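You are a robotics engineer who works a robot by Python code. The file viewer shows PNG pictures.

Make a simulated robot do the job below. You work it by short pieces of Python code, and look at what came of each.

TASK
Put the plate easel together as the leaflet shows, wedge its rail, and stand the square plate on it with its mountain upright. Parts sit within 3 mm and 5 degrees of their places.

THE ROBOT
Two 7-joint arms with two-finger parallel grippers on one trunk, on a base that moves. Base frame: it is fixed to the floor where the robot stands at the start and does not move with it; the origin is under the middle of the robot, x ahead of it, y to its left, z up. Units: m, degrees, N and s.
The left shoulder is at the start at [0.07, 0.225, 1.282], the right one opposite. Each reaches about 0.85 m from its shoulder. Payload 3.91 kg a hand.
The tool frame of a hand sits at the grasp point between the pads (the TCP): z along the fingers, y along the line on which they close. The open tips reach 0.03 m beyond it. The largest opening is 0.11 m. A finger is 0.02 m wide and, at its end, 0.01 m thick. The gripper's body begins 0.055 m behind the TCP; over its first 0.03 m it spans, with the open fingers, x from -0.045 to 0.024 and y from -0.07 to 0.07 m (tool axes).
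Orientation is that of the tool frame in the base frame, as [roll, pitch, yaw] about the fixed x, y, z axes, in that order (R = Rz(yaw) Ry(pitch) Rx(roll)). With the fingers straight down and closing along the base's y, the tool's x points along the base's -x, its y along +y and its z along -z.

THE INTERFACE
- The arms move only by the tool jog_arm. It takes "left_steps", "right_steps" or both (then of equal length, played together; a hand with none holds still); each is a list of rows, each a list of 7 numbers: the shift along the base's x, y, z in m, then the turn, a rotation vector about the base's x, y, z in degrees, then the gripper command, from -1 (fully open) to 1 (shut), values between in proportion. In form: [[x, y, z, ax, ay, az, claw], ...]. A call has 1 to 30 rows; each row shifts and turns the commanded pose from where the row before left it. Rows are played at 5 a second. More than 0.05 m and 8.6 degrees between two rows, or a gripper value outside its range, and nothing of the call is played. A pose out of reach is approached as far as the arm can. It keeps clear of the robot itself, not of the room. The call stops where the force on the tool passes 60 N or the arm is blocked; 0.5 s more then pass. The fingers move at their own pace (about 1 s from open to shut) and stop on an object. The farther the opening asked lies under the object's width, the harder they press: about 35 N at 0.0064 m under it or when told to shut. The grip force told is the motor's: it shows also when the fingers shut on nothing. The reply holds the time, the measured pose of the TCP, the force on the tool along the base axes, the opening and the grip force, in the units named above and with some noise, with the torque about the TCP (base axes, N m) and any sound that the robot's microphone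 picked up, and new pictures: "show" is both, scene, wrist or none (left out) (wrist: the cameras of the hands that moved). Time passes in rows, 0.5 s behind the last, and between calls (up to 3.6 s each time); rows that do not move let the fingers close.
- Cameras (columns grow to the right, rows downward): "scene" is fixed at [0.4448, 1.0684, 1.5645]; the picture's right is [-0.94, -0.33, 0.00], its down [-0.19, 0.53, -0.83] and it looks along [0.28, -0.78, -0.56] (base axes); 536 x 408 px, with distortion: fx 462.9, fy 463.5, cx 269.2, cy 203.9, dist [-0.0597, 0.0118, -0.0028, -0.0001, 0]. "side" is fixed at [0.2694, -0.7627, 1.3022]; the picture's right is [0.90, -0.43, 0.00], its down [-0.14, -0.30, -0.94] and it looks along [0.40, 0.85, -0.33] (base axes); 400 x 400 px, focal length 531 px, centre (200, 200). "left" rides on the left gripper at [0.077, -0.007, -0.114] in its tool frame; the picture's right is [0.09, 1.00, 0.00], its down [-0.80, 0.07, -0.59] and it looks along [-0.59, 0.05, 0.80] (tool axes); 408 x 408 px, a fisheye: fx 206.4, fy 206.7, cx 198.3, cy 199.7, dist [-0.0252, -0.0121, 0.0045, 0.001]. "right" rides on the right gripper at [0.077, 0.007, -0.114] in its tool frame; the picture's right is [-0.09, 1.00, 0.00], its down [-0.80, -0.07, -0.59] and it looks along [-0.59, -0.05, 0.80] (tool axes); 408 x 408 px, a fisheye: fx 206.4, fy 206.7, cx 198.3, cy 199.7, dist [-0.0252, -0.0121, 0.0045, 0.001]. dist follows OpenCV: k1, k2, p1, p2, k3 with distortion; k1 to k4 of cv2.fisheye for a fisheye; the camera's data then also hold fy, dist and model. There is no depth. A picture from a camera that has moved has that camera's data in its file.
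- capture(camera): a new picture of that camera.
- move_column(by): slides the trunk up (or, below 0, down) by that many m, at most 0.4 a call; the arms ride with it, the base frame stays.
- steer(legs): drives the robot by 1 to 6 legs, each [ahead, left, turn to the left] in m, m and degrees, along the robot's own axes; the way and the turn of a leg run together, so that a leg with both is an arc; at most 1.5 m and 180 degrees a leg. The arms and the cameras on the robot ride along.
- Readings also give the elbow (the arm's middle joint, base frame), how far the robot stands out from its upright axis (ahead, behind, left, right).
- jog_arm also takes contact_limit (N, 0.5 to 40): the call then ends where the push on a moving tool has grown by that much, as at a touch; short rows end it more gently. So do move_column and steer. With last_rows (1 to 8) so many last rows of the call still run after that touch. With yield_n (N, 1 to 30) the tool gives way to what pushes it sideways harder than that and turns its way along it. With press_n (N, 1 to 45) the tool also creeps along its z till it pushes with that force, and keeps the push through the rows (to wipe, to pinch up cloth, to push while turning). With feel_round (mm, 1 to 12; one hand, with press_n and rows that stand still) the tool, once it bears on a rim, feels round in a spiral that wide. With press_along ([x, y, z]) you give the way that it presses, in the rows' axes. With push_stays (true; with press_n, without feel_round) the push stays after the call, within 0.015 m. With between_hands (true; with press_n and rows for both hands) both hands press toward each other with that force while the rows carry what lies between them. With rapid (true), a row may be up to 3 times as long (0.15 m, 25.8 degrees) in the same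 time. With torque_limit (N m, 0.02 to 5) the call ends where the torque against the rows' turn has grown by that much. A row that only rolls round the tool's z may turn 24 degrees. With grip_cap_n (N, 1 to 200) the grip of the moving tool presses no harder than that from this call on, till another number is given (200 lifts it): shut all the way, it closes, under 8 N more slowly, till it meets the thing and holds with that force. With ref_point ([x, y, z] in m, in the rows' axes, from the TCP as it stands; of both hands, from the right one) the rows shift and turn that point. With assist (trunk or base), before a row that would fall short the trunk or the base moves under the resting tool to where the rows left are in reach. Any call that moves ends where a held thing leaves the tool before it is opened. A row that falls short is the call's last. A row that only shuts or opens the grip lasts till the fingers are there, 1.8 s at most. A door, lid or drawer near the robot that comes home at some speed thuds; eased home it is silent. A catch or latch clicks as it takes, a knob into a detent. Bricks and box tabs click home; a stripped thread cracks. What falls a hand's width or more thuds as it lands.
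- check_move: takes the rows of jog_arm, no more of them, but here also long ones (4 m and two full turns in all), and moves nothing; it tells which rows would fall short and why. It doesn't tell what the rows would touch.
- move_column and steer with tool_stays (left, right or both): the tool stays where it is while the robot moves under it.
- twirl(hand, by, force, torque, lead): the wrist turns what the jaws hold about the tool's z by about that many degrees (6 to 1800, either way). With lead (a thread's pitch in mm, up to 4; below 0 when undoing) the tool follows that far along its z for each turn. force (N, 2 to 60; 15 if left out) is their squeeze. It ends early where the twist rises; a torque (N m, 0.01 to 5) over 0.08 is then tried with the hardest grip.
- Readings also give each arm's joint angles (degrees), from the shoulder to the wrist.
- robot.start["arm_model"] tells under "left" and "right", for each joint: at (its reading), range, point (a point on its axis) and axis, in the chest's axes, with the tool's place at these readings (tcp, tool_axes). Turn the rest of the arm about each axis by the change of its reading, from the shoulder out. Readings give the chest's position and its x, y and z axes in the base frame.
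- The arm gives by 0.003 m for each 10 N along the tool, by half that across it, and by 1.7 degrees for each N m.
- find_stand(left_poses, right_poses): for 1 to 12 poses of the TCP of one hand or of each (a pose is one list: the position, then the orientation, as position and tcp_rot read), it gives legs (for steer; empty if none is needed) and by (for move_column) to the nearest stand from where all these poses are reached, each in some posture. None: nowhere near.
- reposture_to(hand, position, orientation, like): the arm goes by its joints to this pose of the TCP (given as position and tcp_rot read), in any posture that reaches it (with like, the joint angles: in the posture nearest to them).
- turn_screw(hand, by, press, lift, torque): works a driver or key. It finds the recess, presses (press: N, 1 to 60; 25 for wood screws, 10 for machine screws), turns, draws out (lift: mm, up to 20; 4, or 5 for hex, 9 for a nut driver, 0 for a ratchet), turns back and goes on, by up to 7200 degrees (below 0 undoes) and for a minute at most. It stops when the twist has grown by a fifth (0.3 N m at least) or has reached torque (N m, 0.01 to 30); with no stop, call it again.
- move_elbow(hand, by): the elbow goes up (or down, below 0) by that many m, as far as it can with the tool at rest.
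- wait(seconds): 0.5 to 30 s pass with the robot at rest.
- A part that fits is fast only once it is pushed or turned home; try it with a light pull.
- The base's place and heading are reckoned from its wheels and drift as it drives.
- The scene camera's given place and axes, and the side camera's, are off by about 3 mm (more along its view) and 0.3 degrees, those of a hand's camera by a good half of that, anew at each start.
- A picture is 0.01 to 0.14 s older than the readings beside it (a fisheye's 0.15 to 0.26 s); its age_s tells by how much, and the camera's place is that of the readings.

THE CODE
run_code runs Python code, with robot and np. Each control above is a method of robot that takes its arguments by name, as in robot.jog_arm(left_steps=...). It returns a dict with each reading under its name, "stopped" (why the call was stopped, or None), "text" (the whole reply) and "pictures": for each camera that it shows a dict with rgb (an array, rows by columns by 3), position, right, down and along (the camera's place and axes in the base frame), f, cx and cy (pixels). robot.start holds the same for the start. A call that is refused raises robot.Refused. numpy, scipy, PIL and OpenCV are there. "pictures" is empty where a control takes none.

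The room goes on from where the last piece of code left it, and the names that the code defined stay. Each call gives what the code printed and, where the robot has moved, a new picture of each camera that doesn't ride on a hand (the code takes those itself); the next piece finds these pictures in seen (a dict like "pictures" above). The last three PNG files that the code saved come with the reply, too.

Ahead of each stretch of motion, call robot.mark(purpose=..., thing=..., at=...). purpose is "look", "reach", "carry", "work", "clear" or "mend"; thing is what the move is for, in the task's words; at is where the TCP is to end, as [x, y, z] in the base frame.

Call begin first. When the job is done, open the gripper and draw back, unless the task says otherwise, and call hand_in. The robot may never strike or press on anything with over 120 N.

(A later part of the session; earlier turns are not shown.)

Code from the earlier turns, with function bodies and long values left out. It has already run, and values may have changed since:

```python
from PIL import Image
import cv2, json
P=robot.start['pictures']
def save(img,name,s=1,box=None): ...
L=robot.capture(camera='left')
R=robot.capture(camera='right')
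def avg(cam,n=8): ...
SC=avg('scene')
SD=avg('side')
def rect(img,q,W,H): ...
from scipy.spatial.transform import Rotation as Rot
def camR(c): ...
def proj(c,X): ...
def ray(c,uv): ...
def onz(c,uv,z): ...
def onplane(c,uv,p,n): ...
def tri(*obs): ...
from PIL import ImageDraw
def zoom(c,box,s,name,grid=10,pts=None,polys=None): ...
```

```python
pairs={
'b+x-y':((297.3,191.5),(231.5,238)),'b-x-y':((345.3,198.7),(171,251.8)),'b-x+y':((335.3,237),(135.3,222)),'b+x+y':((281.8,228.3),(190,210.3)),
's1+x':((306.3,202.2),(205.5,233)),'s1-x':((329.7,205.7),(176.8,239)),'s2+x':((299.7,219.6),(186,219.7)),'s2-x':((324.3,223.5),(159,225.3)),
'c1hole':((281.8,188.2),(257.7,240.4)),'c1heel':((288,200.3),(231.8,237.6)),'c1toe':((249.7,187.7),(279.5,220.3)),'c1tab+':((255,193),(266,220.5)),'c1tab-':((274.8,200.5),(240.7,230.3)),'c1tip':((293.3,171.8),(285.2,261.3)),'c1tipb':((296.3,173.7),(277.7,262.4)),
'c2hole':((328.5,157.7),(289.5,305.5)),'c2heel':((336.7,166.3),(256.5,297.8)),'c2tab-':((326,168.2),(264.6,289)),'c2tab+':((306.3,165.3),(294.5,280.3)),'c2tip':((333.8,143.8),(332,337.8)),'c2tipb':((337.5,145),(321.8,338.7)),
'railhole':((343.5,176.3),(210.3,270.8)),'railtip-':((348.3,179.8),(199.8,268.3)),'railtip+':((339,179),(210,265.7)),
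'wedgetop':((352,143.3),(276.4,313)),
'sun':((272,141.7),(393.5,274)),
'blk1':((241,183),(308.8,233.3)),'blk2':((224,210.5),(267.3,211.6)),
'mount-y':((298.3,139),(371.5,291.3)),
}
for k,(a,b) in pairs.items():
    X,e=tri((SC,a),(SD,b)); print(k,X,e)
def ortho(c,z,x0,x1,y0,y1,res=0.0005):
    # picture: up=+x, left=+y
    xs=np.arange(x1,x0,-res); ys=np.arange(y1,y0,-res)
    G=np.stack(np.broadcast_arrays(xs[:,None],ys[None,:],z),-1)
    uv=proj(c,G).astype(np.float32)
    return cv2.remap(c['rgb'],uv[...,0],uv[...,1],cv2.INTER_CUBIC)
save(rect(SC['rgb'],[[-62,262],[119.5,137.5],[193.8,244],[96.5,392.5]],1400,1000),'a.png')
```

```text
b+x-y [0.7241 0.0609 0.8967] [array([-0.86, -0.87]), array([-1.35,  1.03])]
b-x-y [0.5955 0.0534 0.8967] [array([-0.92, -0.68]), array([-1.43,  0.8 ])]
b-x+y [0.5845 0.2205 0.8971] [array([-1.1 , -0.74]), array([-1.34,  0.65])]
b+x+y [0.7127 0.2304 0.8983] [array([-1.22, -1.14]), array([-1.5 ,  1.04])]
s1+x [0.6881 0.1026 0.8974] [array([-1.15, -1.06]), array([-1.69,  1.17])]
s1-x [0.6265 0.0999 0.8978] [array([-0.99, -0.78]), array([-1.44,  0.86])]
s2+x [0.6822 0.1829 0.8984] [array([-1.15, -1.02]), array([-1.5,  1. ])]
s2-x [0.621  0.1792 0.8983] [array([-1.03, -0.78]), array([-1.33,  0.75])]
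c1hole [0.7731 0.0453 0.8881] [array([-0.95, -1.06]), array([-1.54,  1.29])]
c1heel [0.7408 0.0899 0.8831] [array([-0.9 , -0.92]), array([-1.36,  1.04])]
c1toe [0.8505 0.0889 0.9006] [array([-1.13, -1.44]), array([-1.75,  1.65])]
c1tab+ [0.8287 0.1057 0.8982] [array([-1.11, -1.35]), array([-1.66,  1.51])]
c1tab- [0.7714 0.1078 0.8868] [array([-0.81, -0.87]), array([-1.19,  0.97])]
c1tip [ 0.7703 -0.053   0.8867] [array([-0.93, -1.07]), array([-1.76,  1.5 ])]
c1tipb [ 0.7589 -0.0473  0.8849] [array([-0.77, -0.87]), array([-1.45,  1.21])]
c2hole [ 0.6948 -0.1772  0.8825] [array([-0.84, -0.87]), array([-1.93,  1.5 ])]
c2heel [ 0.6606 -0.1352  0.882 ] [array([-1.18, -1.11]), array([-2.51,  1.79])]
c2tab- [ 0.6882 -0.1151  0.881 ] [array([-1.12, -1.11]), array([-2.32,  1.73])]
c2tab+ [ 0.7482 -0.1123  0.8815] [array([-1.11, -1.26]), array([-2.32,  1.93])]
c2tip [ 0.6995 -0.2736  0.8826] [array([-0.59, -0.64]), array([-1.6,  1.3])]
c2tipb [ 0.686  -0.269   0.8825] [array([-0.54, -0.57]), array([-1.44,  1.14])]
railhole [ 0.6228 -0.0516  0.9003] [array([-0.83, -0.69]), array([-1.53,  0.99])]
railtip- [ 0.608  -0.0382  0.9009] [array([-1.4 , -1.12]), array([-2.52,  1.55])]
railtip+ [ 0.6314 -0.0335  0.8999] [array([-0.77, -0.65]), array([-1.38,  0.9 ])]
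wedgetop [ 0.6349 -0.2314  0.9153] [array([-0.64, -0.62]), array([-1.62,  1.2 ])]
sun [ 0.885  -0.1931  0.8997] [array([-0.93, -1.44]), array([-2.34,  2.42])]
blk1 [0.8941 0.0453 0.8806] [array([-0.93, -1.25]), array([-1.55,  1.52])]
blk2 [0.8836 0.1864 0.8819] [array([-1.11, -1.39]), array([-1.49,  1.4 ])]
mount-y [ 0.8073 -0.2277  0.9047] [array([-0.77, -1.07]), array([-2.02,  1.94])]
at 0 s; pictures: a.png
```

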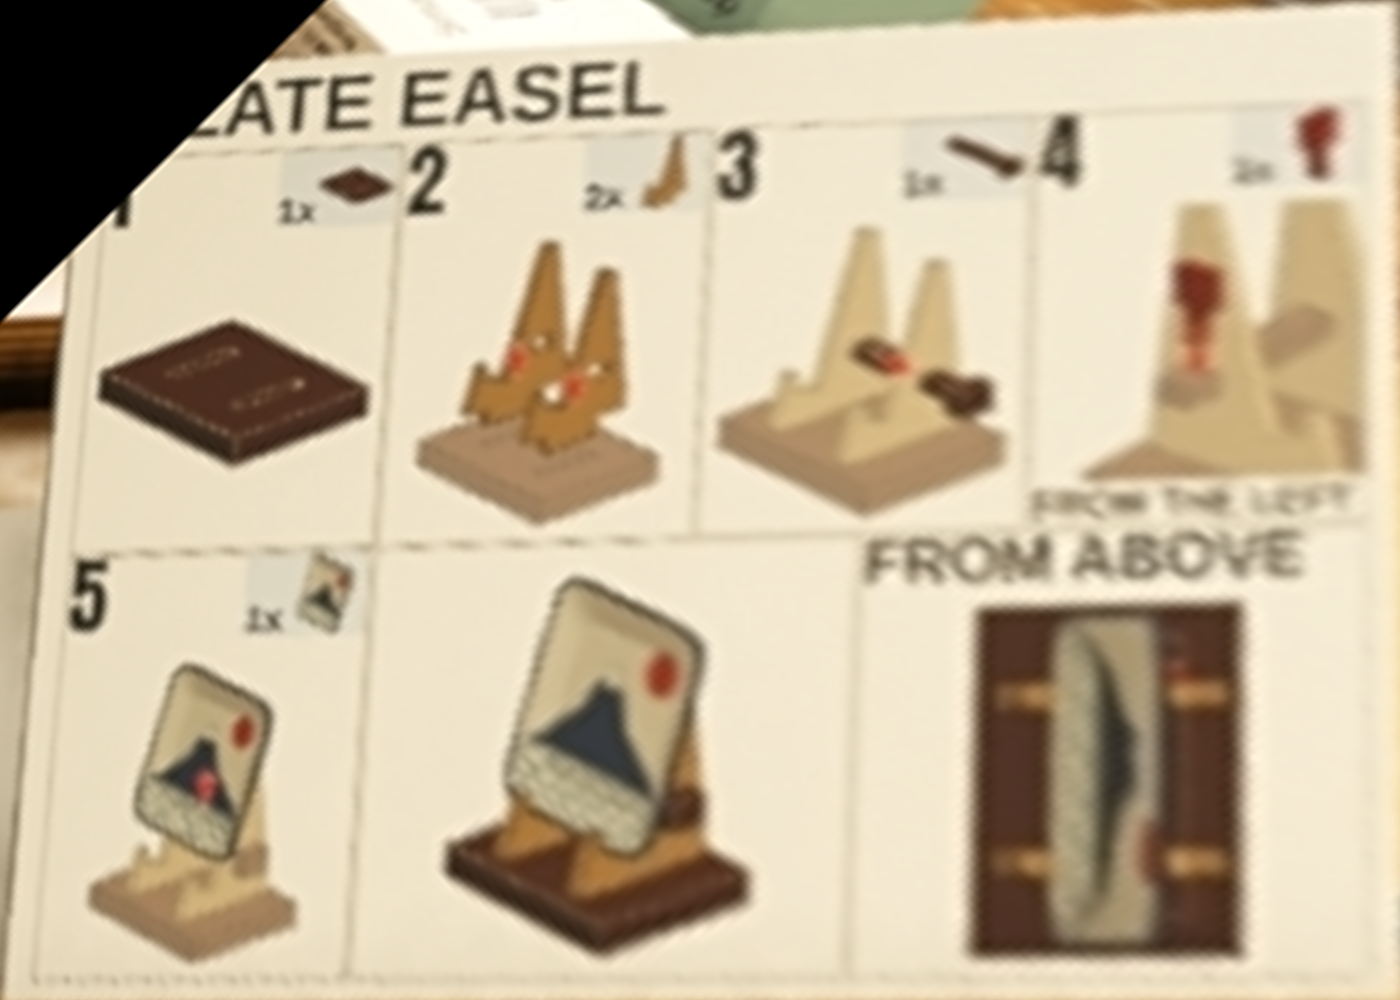

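```python
from scipy.optimize import least_squares
AM=robot.start['arm_model']
def fk(h,q):
    m=AM[h]; R=np.eye(3); t=np.zeros(3); pts=[]
    for i in range(7):
        p=np.array(m['point'][i]); a=np.array(m['axis'][i]); a=a/np.linalg.norm(a)
        pts.append(R@p+t)
        Ri=Rot.from_rotvec(a*np.radians(q[i]-m['at'][i])).as_matrix()
        t=R@(p-Ri@p)+t; R=R@Ri
    return R@np.array(m['tcp'])+t, R@np.array(m['tool_axes']).T, np.array(pts)
def frame(z,x):
    z=np.array(z,float); z/=np.linalg.norm(z); x=np.array(x,float); x-=z*(x@z); x/=np.linalg.norm(x)
    return np.stack([x,np.cross(z,x),z],1)
def rpy(R): return Rot.from_matrix(R).as_euler('xyz',degrees=True)
def RV(*v): return Rot.from_rotvec(np.array(v,float).ravel(),degrees=True).as_matrix()
def ik(h,p,R,q0,chest,wc=0.02,wn=0.02):
    rg=np.array(AM[h]['range']); mid=rg.mean(1); hw=(rg[:,1]-rg[:,0])/2; q0=np.clip(q0,rg[:,0]+.1,rg[:,1]-.1)
    def f(q):
        a,B,_=fk(h,q)
        return np.r_[(a+chest-p)*10,Rot.from_matrix(B@R.T).as_rotvec()*2,wc*((q-mid)/hw)**3,wn*(q-q0)/90]
    s=least_squares(f,q0,bounds=(rg[:,0],rg[:,1]),max_nfev=60,x_scale=30)
    return s.x,np.linalg.norm(s.fun[:3])/10,np.degrees(np.linalg.norm(s.fun[3:6])/2)
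Rpick=frame([0,0,-1],[0,-1,0]); Rhor=RV(0,0,4)@frame([0,1,0],[0,0,1]); Rrail=RV(0,0,4)@frame([0,.55,-.83],[0,1,0])
Rpl=frame([0,.82,-.57],[1,0,0]); Rw=RV(0,0,4)@frame([0,-.7,-.7],[0,-1,0])
RP=[((.695,-.215,.906),Rpick),((.675,.155,.98),Rhor),((.77,.01,.91),Rpick),((.68,.075,.98),Rhor),((.63,-.175,.91),Rrail),((.68,.08,.96),Rrail),((.86,-.25,.915),Rpl),((.64,.055,1.0),RV(0,-75,0)@Rpl)]
LP=[((.635,-.215,.925),Rw),((.675,.21,.99),Rw)]
print(robot.find_stand(left_poses=[list(p)+list(rpy(R)) for p,R in LP],right_poses=[list(p)+list(rpy(R)) for p,R in RP])['text'])
for chest in [np.array([.22,0,1.285]),np.array([.24,0,1.2]),np.array([.24,-.05,1.285])]:
    print('chest',chest)
    for h,PP in (('right',RP),('left',LP)):
        q=np.array(AM[h]['at'])
        for p,R in PP:
            best=None
            for q0 in [q,np.array([20,60,0,90,0,0,0]) if h=='right' else np.array([60,40,0,90,0,0,0])]:
                s=ik(h,np.array(p),R,q0,chest,wn=0.002)
                if best is None or s[1]+s[2]/300<best[1]+best[2]/300-.002: best=s
            q=best[0]; print(h,p,q.round(0),round(best[1],4),round(best[2],1),'elbow',(fk(h,q)[2][3]+chest).round(2))
```

```text
solution.py:74: UserWarning: Gimbal lock detected. Setting third angle to zero since it is not possible to uniquely determine all angles.
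legs: [[0.225, -0.15, 0.0], [0.0, 0.0, 15.0]]
by: -0.1
chest [0.22  0.    1.285]
right (0.695, -0.215, 0.906) [  92.   42. -115.   95.  -66.   -0.   53.] 0.0 0.0 elbow [ 0.52 -0.41  1.29]
right (0.675, 0.155, 0.98) [ 22. -12.  -4.  59. -84.  -9. 172.] 0.0005 0.2 elbow [ 0.42 -0.16  1.02]
right (0.77, 0.01, 0.91) [  89.   -4. -117.   54.  -67.   15.   61.] 0.0 0.0 elbow [ 0.58 -0.19  1.27]
right (0.68, 0.075, 0.98) [  57.   34.  -97.   83.    4.   44. -124.] 0.0 0.0 elbow [ 0.5  -0.37  1.14]
right (0.63, -0.175, 0.91) [  72.   64.  -97.  106.  -50.   13. -144.] 0.0 0.0 elbow [ 0.43 -0.49  1.24]
right (0.68, 0.08, 0.96) [  82.   22.  -99.   91.  -48.    7. -115.] 0.0 0.0 elbow [ 0.57 -0.32  1.24]
right (0.86, -0.25, 0.915) [  72.   25. -123.   20.   -4.   81.  -33.] 0.0001 0.0 elbow [ 0.55 -0.34  1.19]
right (0.64, 0.055, 1.0) [  36.   47.  -86.  117.   17.   -9. -125.] 0.0 0.0 elbow [ 0.42 -0.43  1.11]
left (0.635, -0.215, 0.925) [  65.    8.  -93.   84.  -36.   -9. -115.] 0.0 0.0 elbow [0.56 0.25 1.16]
left (0.675, 0.21, 0.99) [  76.   71.  -92.  103.  -49.   29. -139.] 0.0 0.0 elbow [0.4  0.5  1.26]
chest [0.24 0.   1.2 ]
right (0.695, -0.215, 0.906) [-58. 143.  41. 109. -55.  15.  65.] 0.0 0.0 elbow [ 0.52 -0.39  1.32]
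right (0.675, 0.155, 0.98) [  60.   29.  -90.   94.   -2.   28. -120.] 0.0 0.0 elbow [ 0.54 -0.35  1.07]
right (0.77, 0.01, 0.91) [  31.  -15.  -23.   81.    1. -115.  -64.] 0.0009 0.3 elbow [ 0.47 -0.14  0.96]
right (0.68, 0.075, 0.98) [  59.   42.  -88.  100.   -4.   36. -122.] 0.0 0.0 elbow [ 0.51 -0.41  1.08]
right (0.63, -0.175, 0.91) [  82.   71.  -94.  118.  -58.   17. -135.] 0.0 0.0 elbow [ 0.42 -0.5   1.18]
right (0.68, 0.08, 0.96) [  94.   25.  -99.  101.  -50.   12. -104.] 0.0 0.0 elbow [ 0.59 -0.33  1.22]
right (0.86, -0.25, 0.915) [  86.   37. -114.   43.  -46.   70.  -62.] 0.0 0.0 elbow [ 0.56 -0.39  1.18]
right (0.64, 0.055, 1.0) [  40.   51.  -80.  131.   11.  -20. -120.] 0.0 0.0 elbow [ 0.44 -0.45  1.05]
left (0.635, -0.215, 0.925) [  75.   10.  -90.   95.  -43.  -10. -101.] 0.0 0.0 elbow [0.59 0.26 1.12]
left (0.675, 0.21, 0.99) [  86.   78.  -88.  113.  -57.   32. -132.] 0.0 0.0 elbow [0.39 0.51 1.2 ]
chest [ 0.24  -0.05   1.285]
right (0.695, -0.215, 0.906) [  93.   36. -116.   99.  -65.   -1.   62.] 0.0 0.0 elbow [ 0.56 -0.44  1.29]
right (0.675, 0.155, 0.98) [ 20. -14. -12.  61. -77.  -7. 172.] 0.0 0.0 elbow [ 0.42 -0.2   1.02]
right (0.77, 0.01, 0.91) [  89.  -11. -117.   51.  -68.   15.   65.] 0.0 0.0 elbow [ 0.6  -0.2   1.27]
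right (0.68, 0.075, 0.98) [  56.   28.  -97.   84.    5.   38. -124.] 0.0 0.0 elbow [ 0.53 -0.4   1.13]
right (0.63, -0.175, 0.91) [  69.   60.  -94.  111.  -49.    7. -138.] 0.0 0.0 elbow [ 0.46 -0.52  1.22]
right (0.68, 0.08, 0.96) [  81.   15.  -98.   89.  -48.    4. -111.] 0.0 0.0 elbow [ 0.6  -0.33  1.24]
right (0.86, -0.25, 0.915) [  75.   29. -109.   35.  -39.   66.  -61.] 0.0 0.0 elbow [ 0.57 -0.4   1.21]
right (0.64, 0.055, 1.0) [  38.   38.  -91.  116.   22.  -16. -128.] 0.0 0.0 elbow [ 0.46 -0.44  1.09]
left (0.635, -0.215, 0.925) [  63.   18.  -92.   95.  -37.  -12. -116.] 0.0 0.0 elbow [0.57 0.25 1.15]
left (0.675, 0.21, 0.99) [  75.   78.  -90.  103.  -53.   33. -146.] 0.0 0.0 elbow [0.38 0.47 1.26]
at 0 s; pictures: scene, side
```

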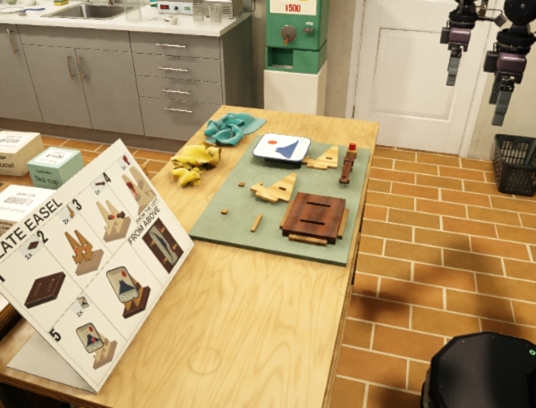

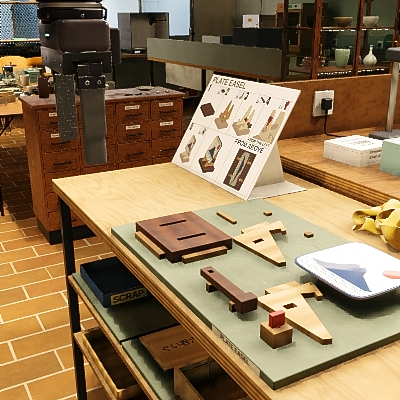

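```python
import warnings; warnings.filterwarnings('ignore')
L0=avg('left'); R0=avg('right')
print('mat corner -x+y',tri((SC,(346,263.5)),(SD,(111,227.5))))
print('mat corner -x-y',tri((SC,(370,148.5)),(SD,(273,382))))
for uv in [(378,122),(360,230),(330,400)]: print('table edge',onz(SC,uv,0.862))
print('table corner side',onz(SD,(52,180),0.862))
print('low shelf',tri((L0,(265/2.5,314/2.5)),(R0,(372/2.5,300/2.5))),tri((L0,(722/2.5,322/2.5)),(R0,(826/2.5,262/2.5))))
print('base front',onz(L0,(480/2.5,188/2.5),0.2),onz(L0,(480/2.5,188/2.5),0.3))
print('leaflet',tri((SC,(119.5,137.5)),(SD,(301,89))),tri((SC,(193.8,244)),(SD,(246,200))),tri((SC,(96.5,392.5)),(SD,(171,161))))
save(ortho(SC,0.883,0.55,1.0,-0.35,0.3),'a.png'); save(ortho(SD,0.883,0.55,1.0,-0.35,0.3),'b.png')
print(robot.start['text'])
```

```text
mat corner -x+y (array([0.5463, 0.2743, 0.8717]), [array([-1.46, -0.86]), array([-1.65,  0.66])])
mat corner -x-y (array([ 0.5853, -0.304 ,  0.87  ]), [array([-0.59, -0.47]), array([-1.64,  1.07])])
table edge [ 0.5907 -0.5364  0.862 ]
table edge [0.5366 0.13   0.862 ]
table edge [0.4979 0.6129 0.862 ]
table corner side [0.5078 0.7178 0.862 ]
low shelf (array([ 0.6013, -0.5366,  0.0407]), [array([-0.11, -0.31]), array([0.17, 0.32])]) (array([0.5117, 0.6968, 0.0581]), [array([-0.07, -0.35]), array([0.12, 0.33])])
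base front [0.2563 0.0287 0.2   ] [0.2535 0.031  0.3   ]
leaflet (array([1.055 , 0.323 , 1.1269]), [array([-1.14, -2.56]), array([-1.24,  2.16])]) (array([0.905 , 0.3176, 0.8655]), [array([-1.16, -1.39]), array([-1.29,  1.18])]) (array([0.8762, 0.736 , 0.8686]), [array([-1.58, -1.63]), array([-0.98,  0.74])])
t: 0.0
left_position: [0.3013, 0.0632, 1.2151]
left_tcp_rot: [179.9, -0.1, -179.9]
left_contact_force: [-0.8, 0.5, 0.4]
left_torque: [-0.01, -0.01, -0.02]
left_finger_gap: 0.1103
left_finger_force: 0.1
left_joint angles: [134.8, 30.0, -89.3, 128.0, -82.7, 44.5, -168.8]
left_elbow: [0.2611, 0.3593, 1.473]
right_position: [0.3941, -0.2076, 1.1955]
right_tcp_rot: [179.9, 0.1, -179.9]
right_contact_force: [1.0, -0.4, 0.1]
right_torque: [0.01, -0.01, -0.02]
right_finger_gap: 0.1098
right_finger_force: 0.1
right_joint angles: [-20.4, 140.1, 43.0, 122.7, -69.1, 43.5, 159.2]
right_elbow: [0.1641, -0.4065, 1.5048]
trunk travel left (down, up): [-0.777, 0.163]
robot x, y, heading: [0.0001, 0.0041, 0.1]
stands out: [0.443, 0.265, 0.417, 0.486]
chest position: [0.0024, -0.0003, 1.2823]
chest axes: [[1.0, 0.0, -0.0031], [0.0, 1.0, 0.0005], [0.0031, -0.0005, 1.0]]
at 0 s; pictures: a.png, b.png
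```

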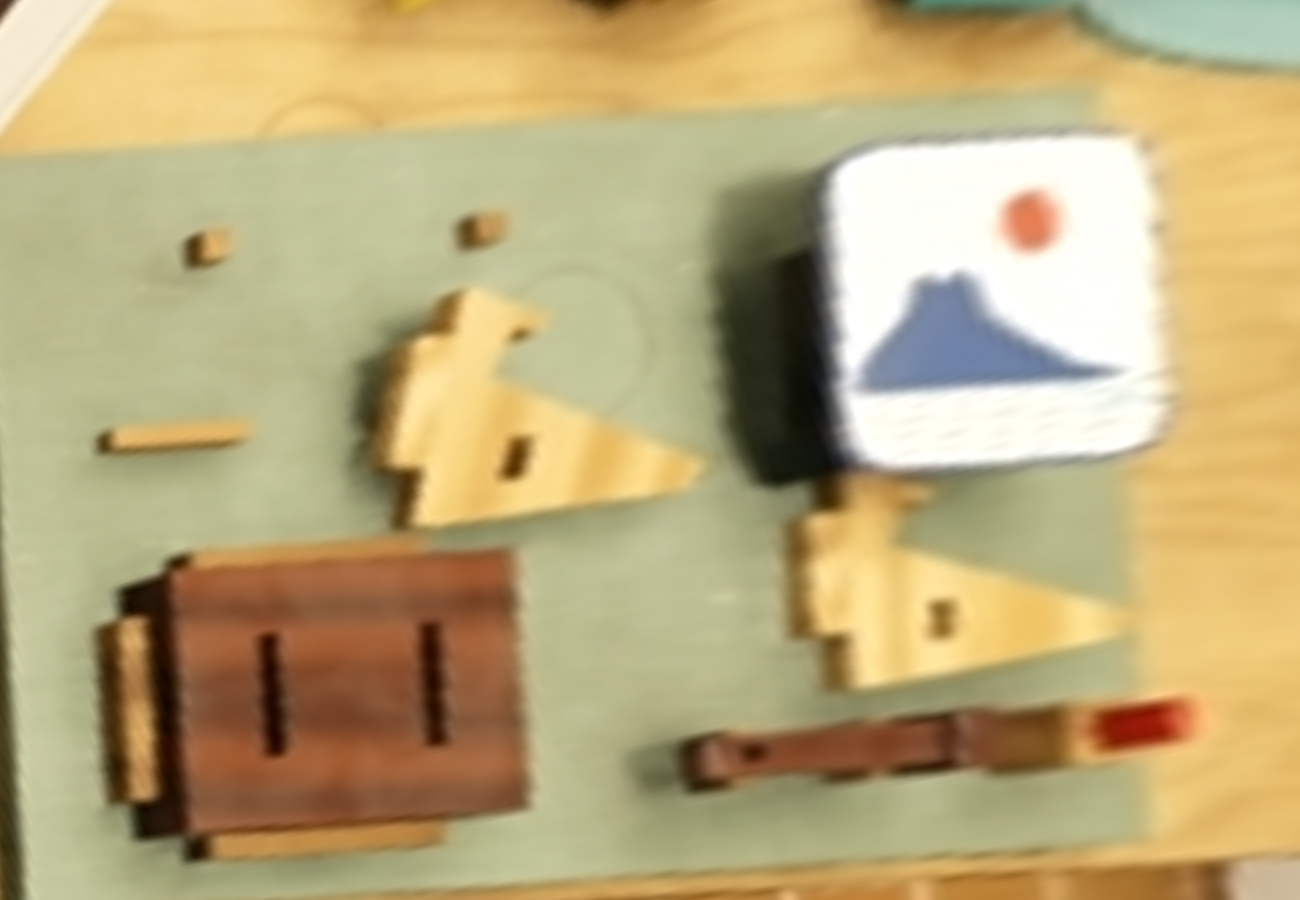

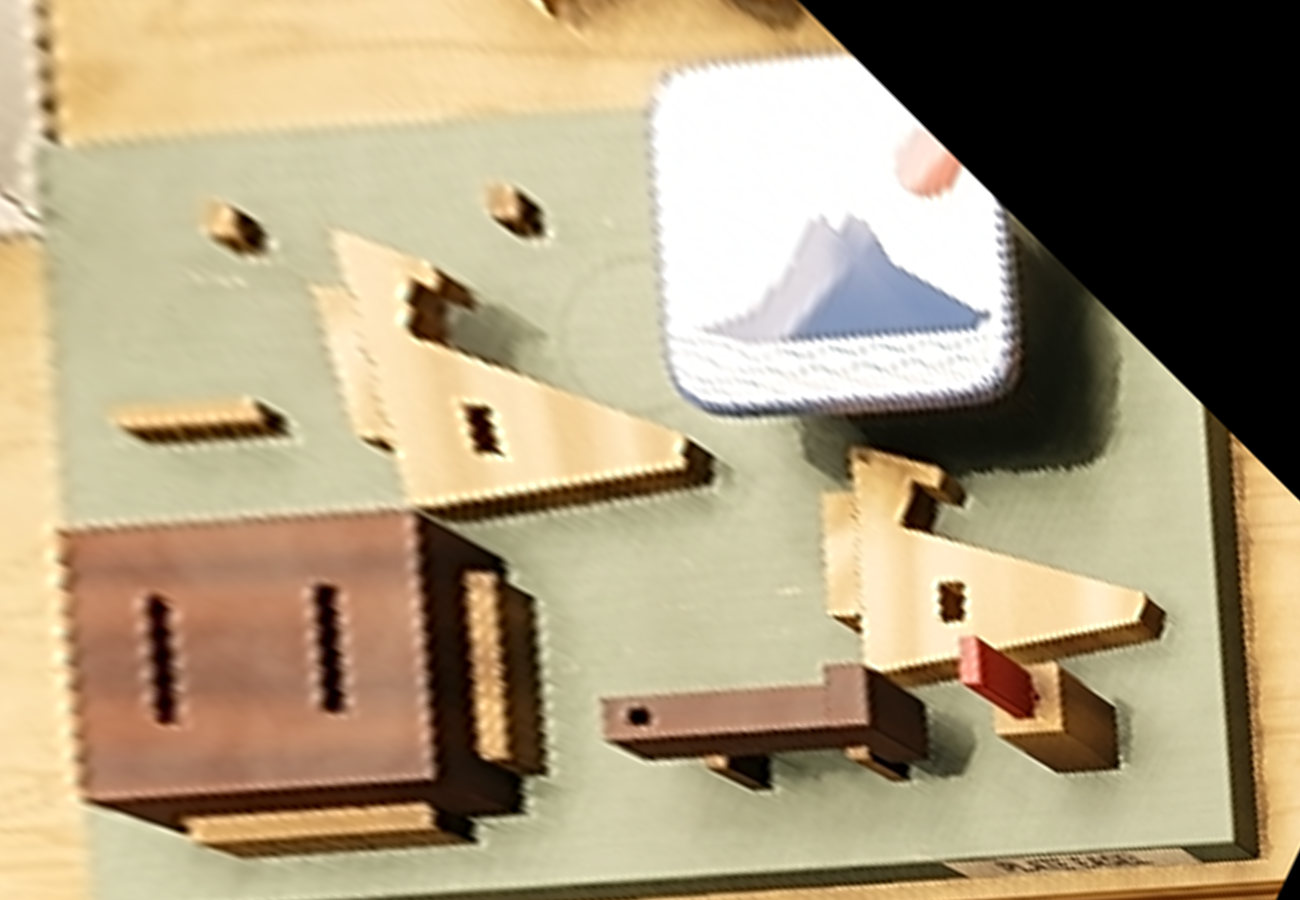

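```python
LOG=[]
def brief(r,hs=('left','right')):
    global ST
    ST=r; LOG.append({k:v for k,v in r.items() if k!='pictures'})
    print('t',r['t'],'stopped:',r['stopped'],'chest',np.array(r['chest position']))
    for h in hs:
        print(' ',h,np.array(r[h+'_position']),np.array(r[h+'_tcp_rot']),'F',np.array(r[h+'_contact_force']),'T',np.array(r[h+'_torque']),'gap',r[h+'_finger_gap'],r[h+'_finger_force'],'q',np.array(r[h+'_joint angles']))
    known=set(robot.start.keys())
    for k in r:
        if k not in known: print('  +',k,r[k])
robot.mark(purpose='reach',thing='easel side piece',at=[0.626,-0.255,1.195])
r=robot.steer(legs=[[0.232,-0.05,0]]); brief(r); print(r['text'])
L1=avg('left'); R1=avg('right'); SC1=avg('scene'); SD1=avg('side')
save(L1['rgb'],'l.png',3); save(R1['rgb'],'r.png',3)
```

```text
t 2.6 stopped: None chest [ 0.2294 -0.051   1.2825]
  left [0.5265 0.0085 1.2154] [179.8  -0.2 179.5] F [-0.5  1.1  1.4] T [ 0.01 -0.01  0.  ] gap 0.1103 0.1 q [ 134.8   30.   -89.3  128.   -82.8   44.6 -168.8]
  right [ 0.6162 -0.262   1.1961] [179.9  -0.1 179.5] F [0.9 0.4 0.2] T [0.01 0.01 0.01] gap 0.1098 0.1 q [-20.3 140.1  43.  122.6 -69.1  43.6 159.2]
t: 2.6
left_position: [0.5265, 0.0085, 1.2154]
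left_tcp_rot: [179.8, -0.2, 179.5]
left_contact_force: [-0.5, 1.1, 1.4]
left_torque: [0.01, -0.01, 0.0]
left_finger_gap: 0.1103
left_finger_force: 0.1
left_joint angles: [134.8, 30.0, -89.3, 128.0, -82.8, 44.6, -168.8]
left_elbow: [0.4925, 0.3043, 1.4724]
right_position: [0.6162, -0.262, 1.1961]
right_tcp_rot: [179.9, -0.1, 179.5]
right_contact_force: [0.9, 0.4, 0.2]
right_torque: [0.01, 0.01, 0.01]
right_finger_gap: 0.1098
right_finger_force: 0.1
right_joint angles: [-20.3, 140.1, 43.0, 122.6, -69.1, 43.6, 159.2]
right_elbow: [0.3868, -0.4598, 1.5038]
trunk travel left (down, up): [-0.777, 0.163]
robot x, y, heading: [0.2219, -0.0513, -0.3]
stands out: [0.444, 0.265, 0.417, 0.486]
chest position: [0.2294, -0.051, 1.2825]
chest axes: [[1.0, -0.0089, -0.0036], [0.0089, 1.0, 0.0007], [0.0036, -0.0007, 1.0]]
at 3 s; pictures: scene, side, l.png, r.png
```

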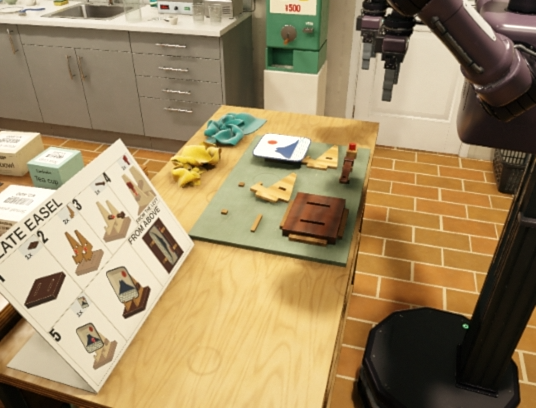

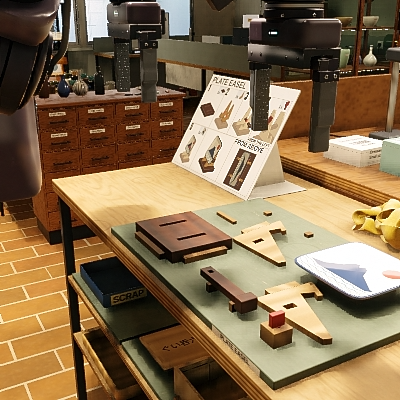

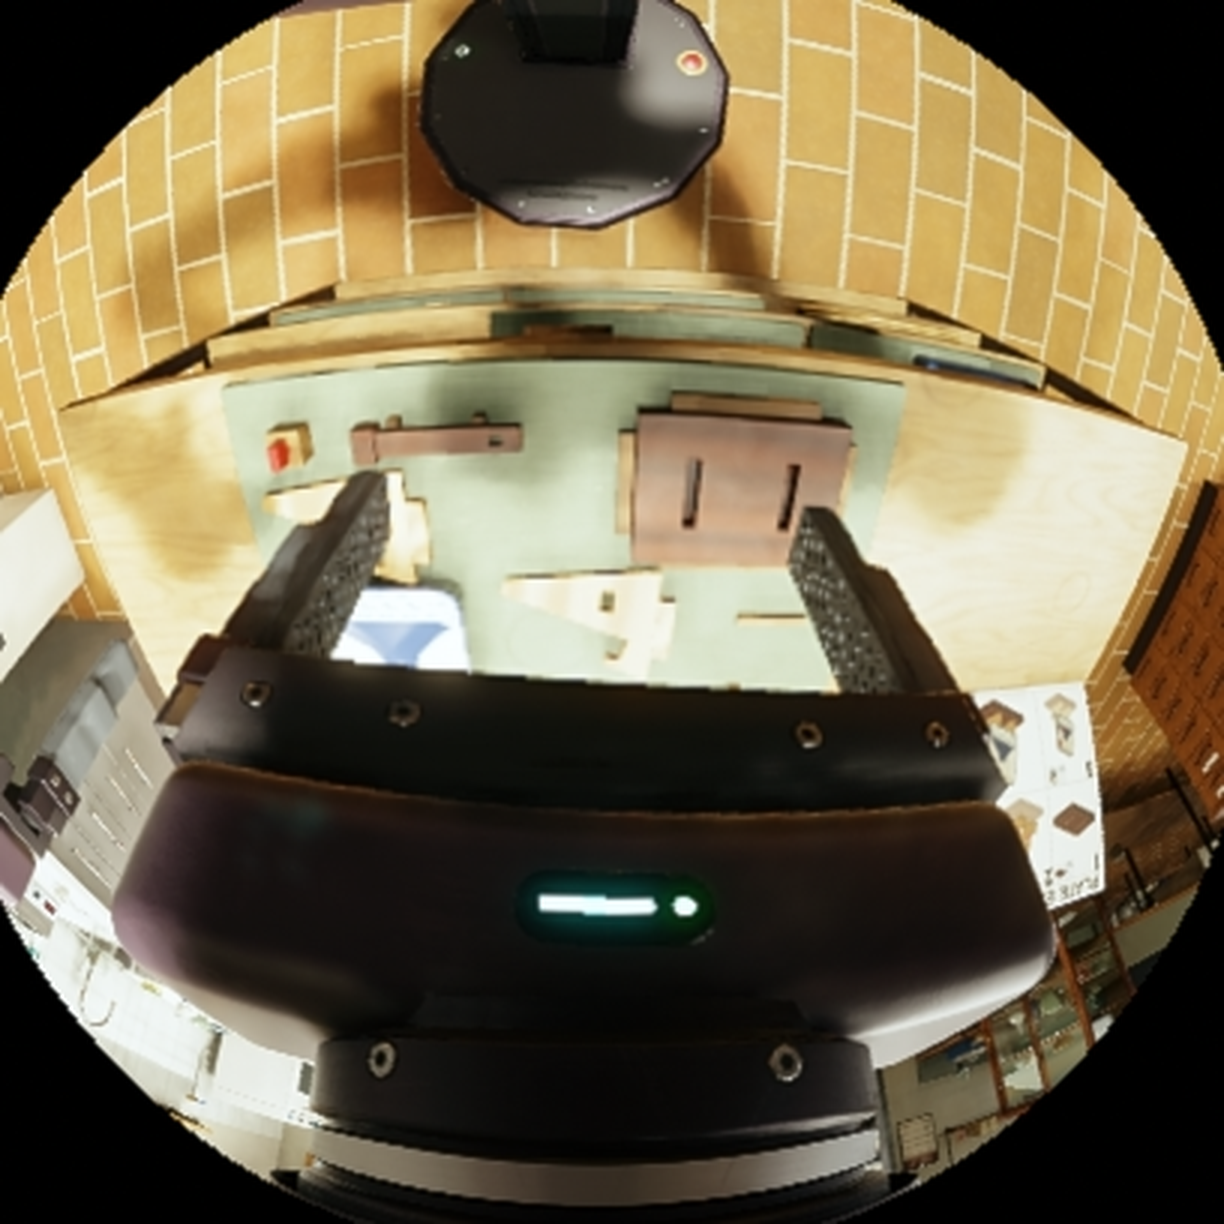

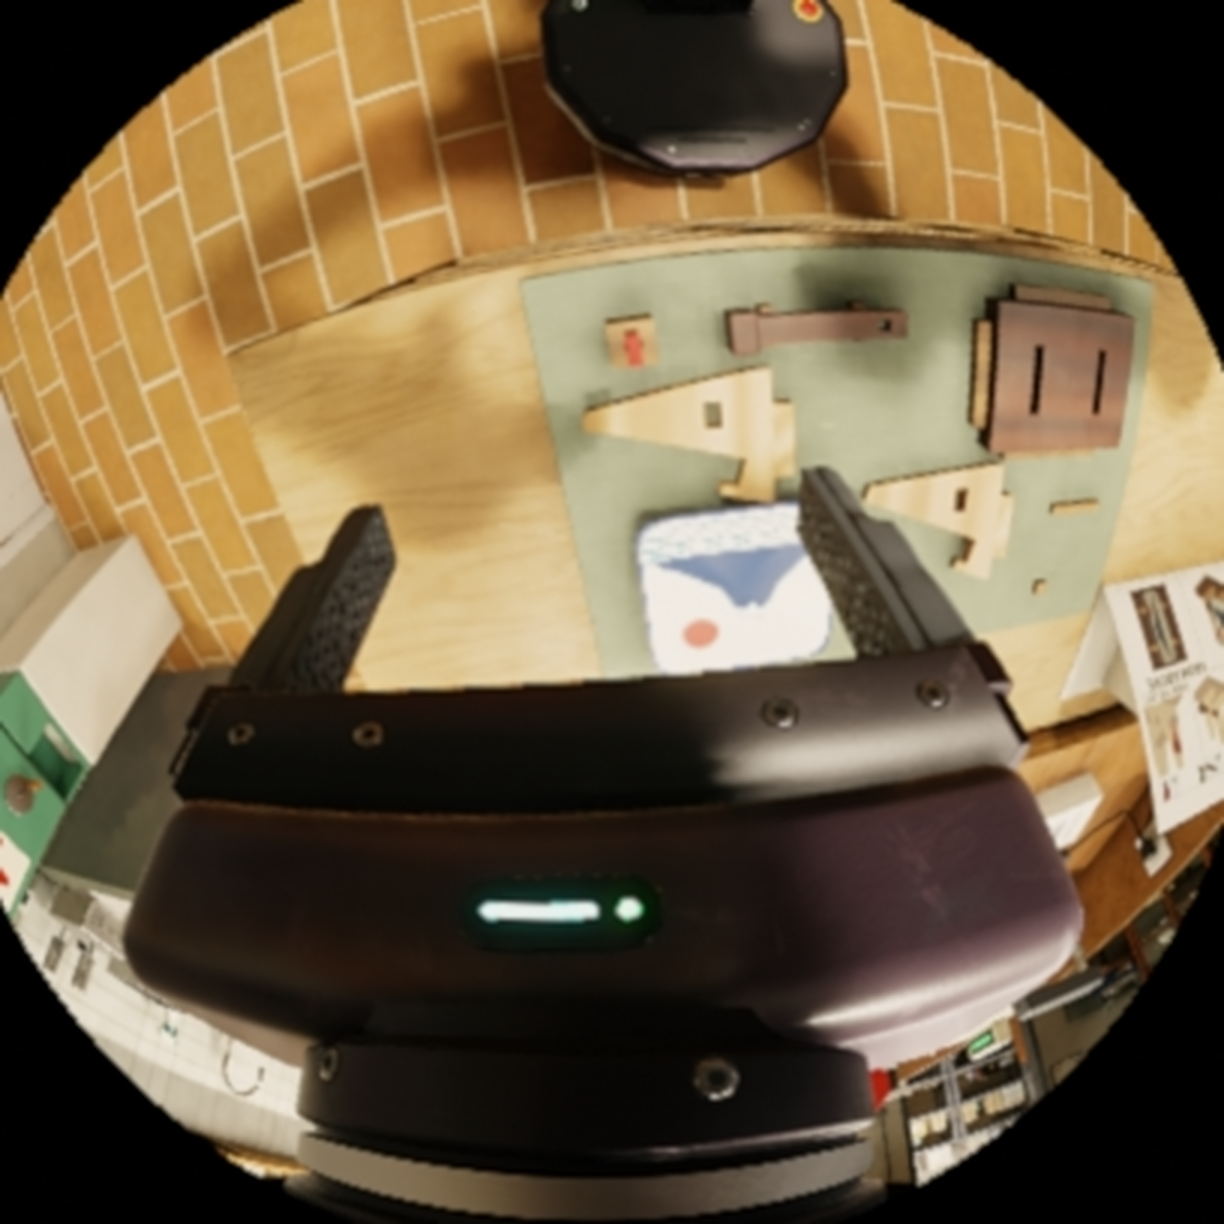

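```python
zoom(R1,(185,90,315,230),9,'a.png')
zoom(R1,(280,85,390,205),10,'b.png')
zoom(L1,(155,120,305,230),9,'c.png')
for c in (L1,R1): print({a:b for a,b in c.items() if a!='rgb'})
for i in range(3): print(robot.capture(camera='right')['pictures']['right']['position'])
print(robot.capture(camera='right').keys())
```

```text
{'position': array([0.4505, 0.0026, 1.3303]), 'right': array([-0.0781,  0.997 ,  0.0036]), 'down': array([0.8036, 0.0608, 0.5921]), 'along': array([ 0.5901,  0.0491, -0.8059]), 'f': 206.4, 'cx': 198.3, 'cy': 199.7, 'fy': 206.7, 'dist': array([-0.0252, -0.0121,  0.0045,  0.001 ]), 'model': 'fisheye', 'age_s': 0.212, 'std': np.float64(5.08999569867428)}
{'position': array([ 0.5402, -0.2522,  1.3099]), 'right': array([ 0.0969,  0.9953, -0.    ]), 'down': array([ 0.8006, -0.078 ,  0.5942]), 'along': array([ 0.5914, -0.0576, -0.8043]), 'f': 206.4, 'cx': 198.3, 'cy': 199.7, 'fy': 206.7, 'dist': array([-0.0252, -0.0121,  0.0045,  0.001 ]), 'model': 'fisheye', 'age_s': 0.171, 'std': np.float64(5.448011291293633)}
[ 0.5402 -0.2522  1.3099]
[ 0.5402 -0.2522  1.3099]
[ 0.5402 -0.2522  1.3099]
dict_keys(['stopped', 'text', 'taken', 'pictures'])
at 3 s; pictures: a.png, b.png, c.png
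```

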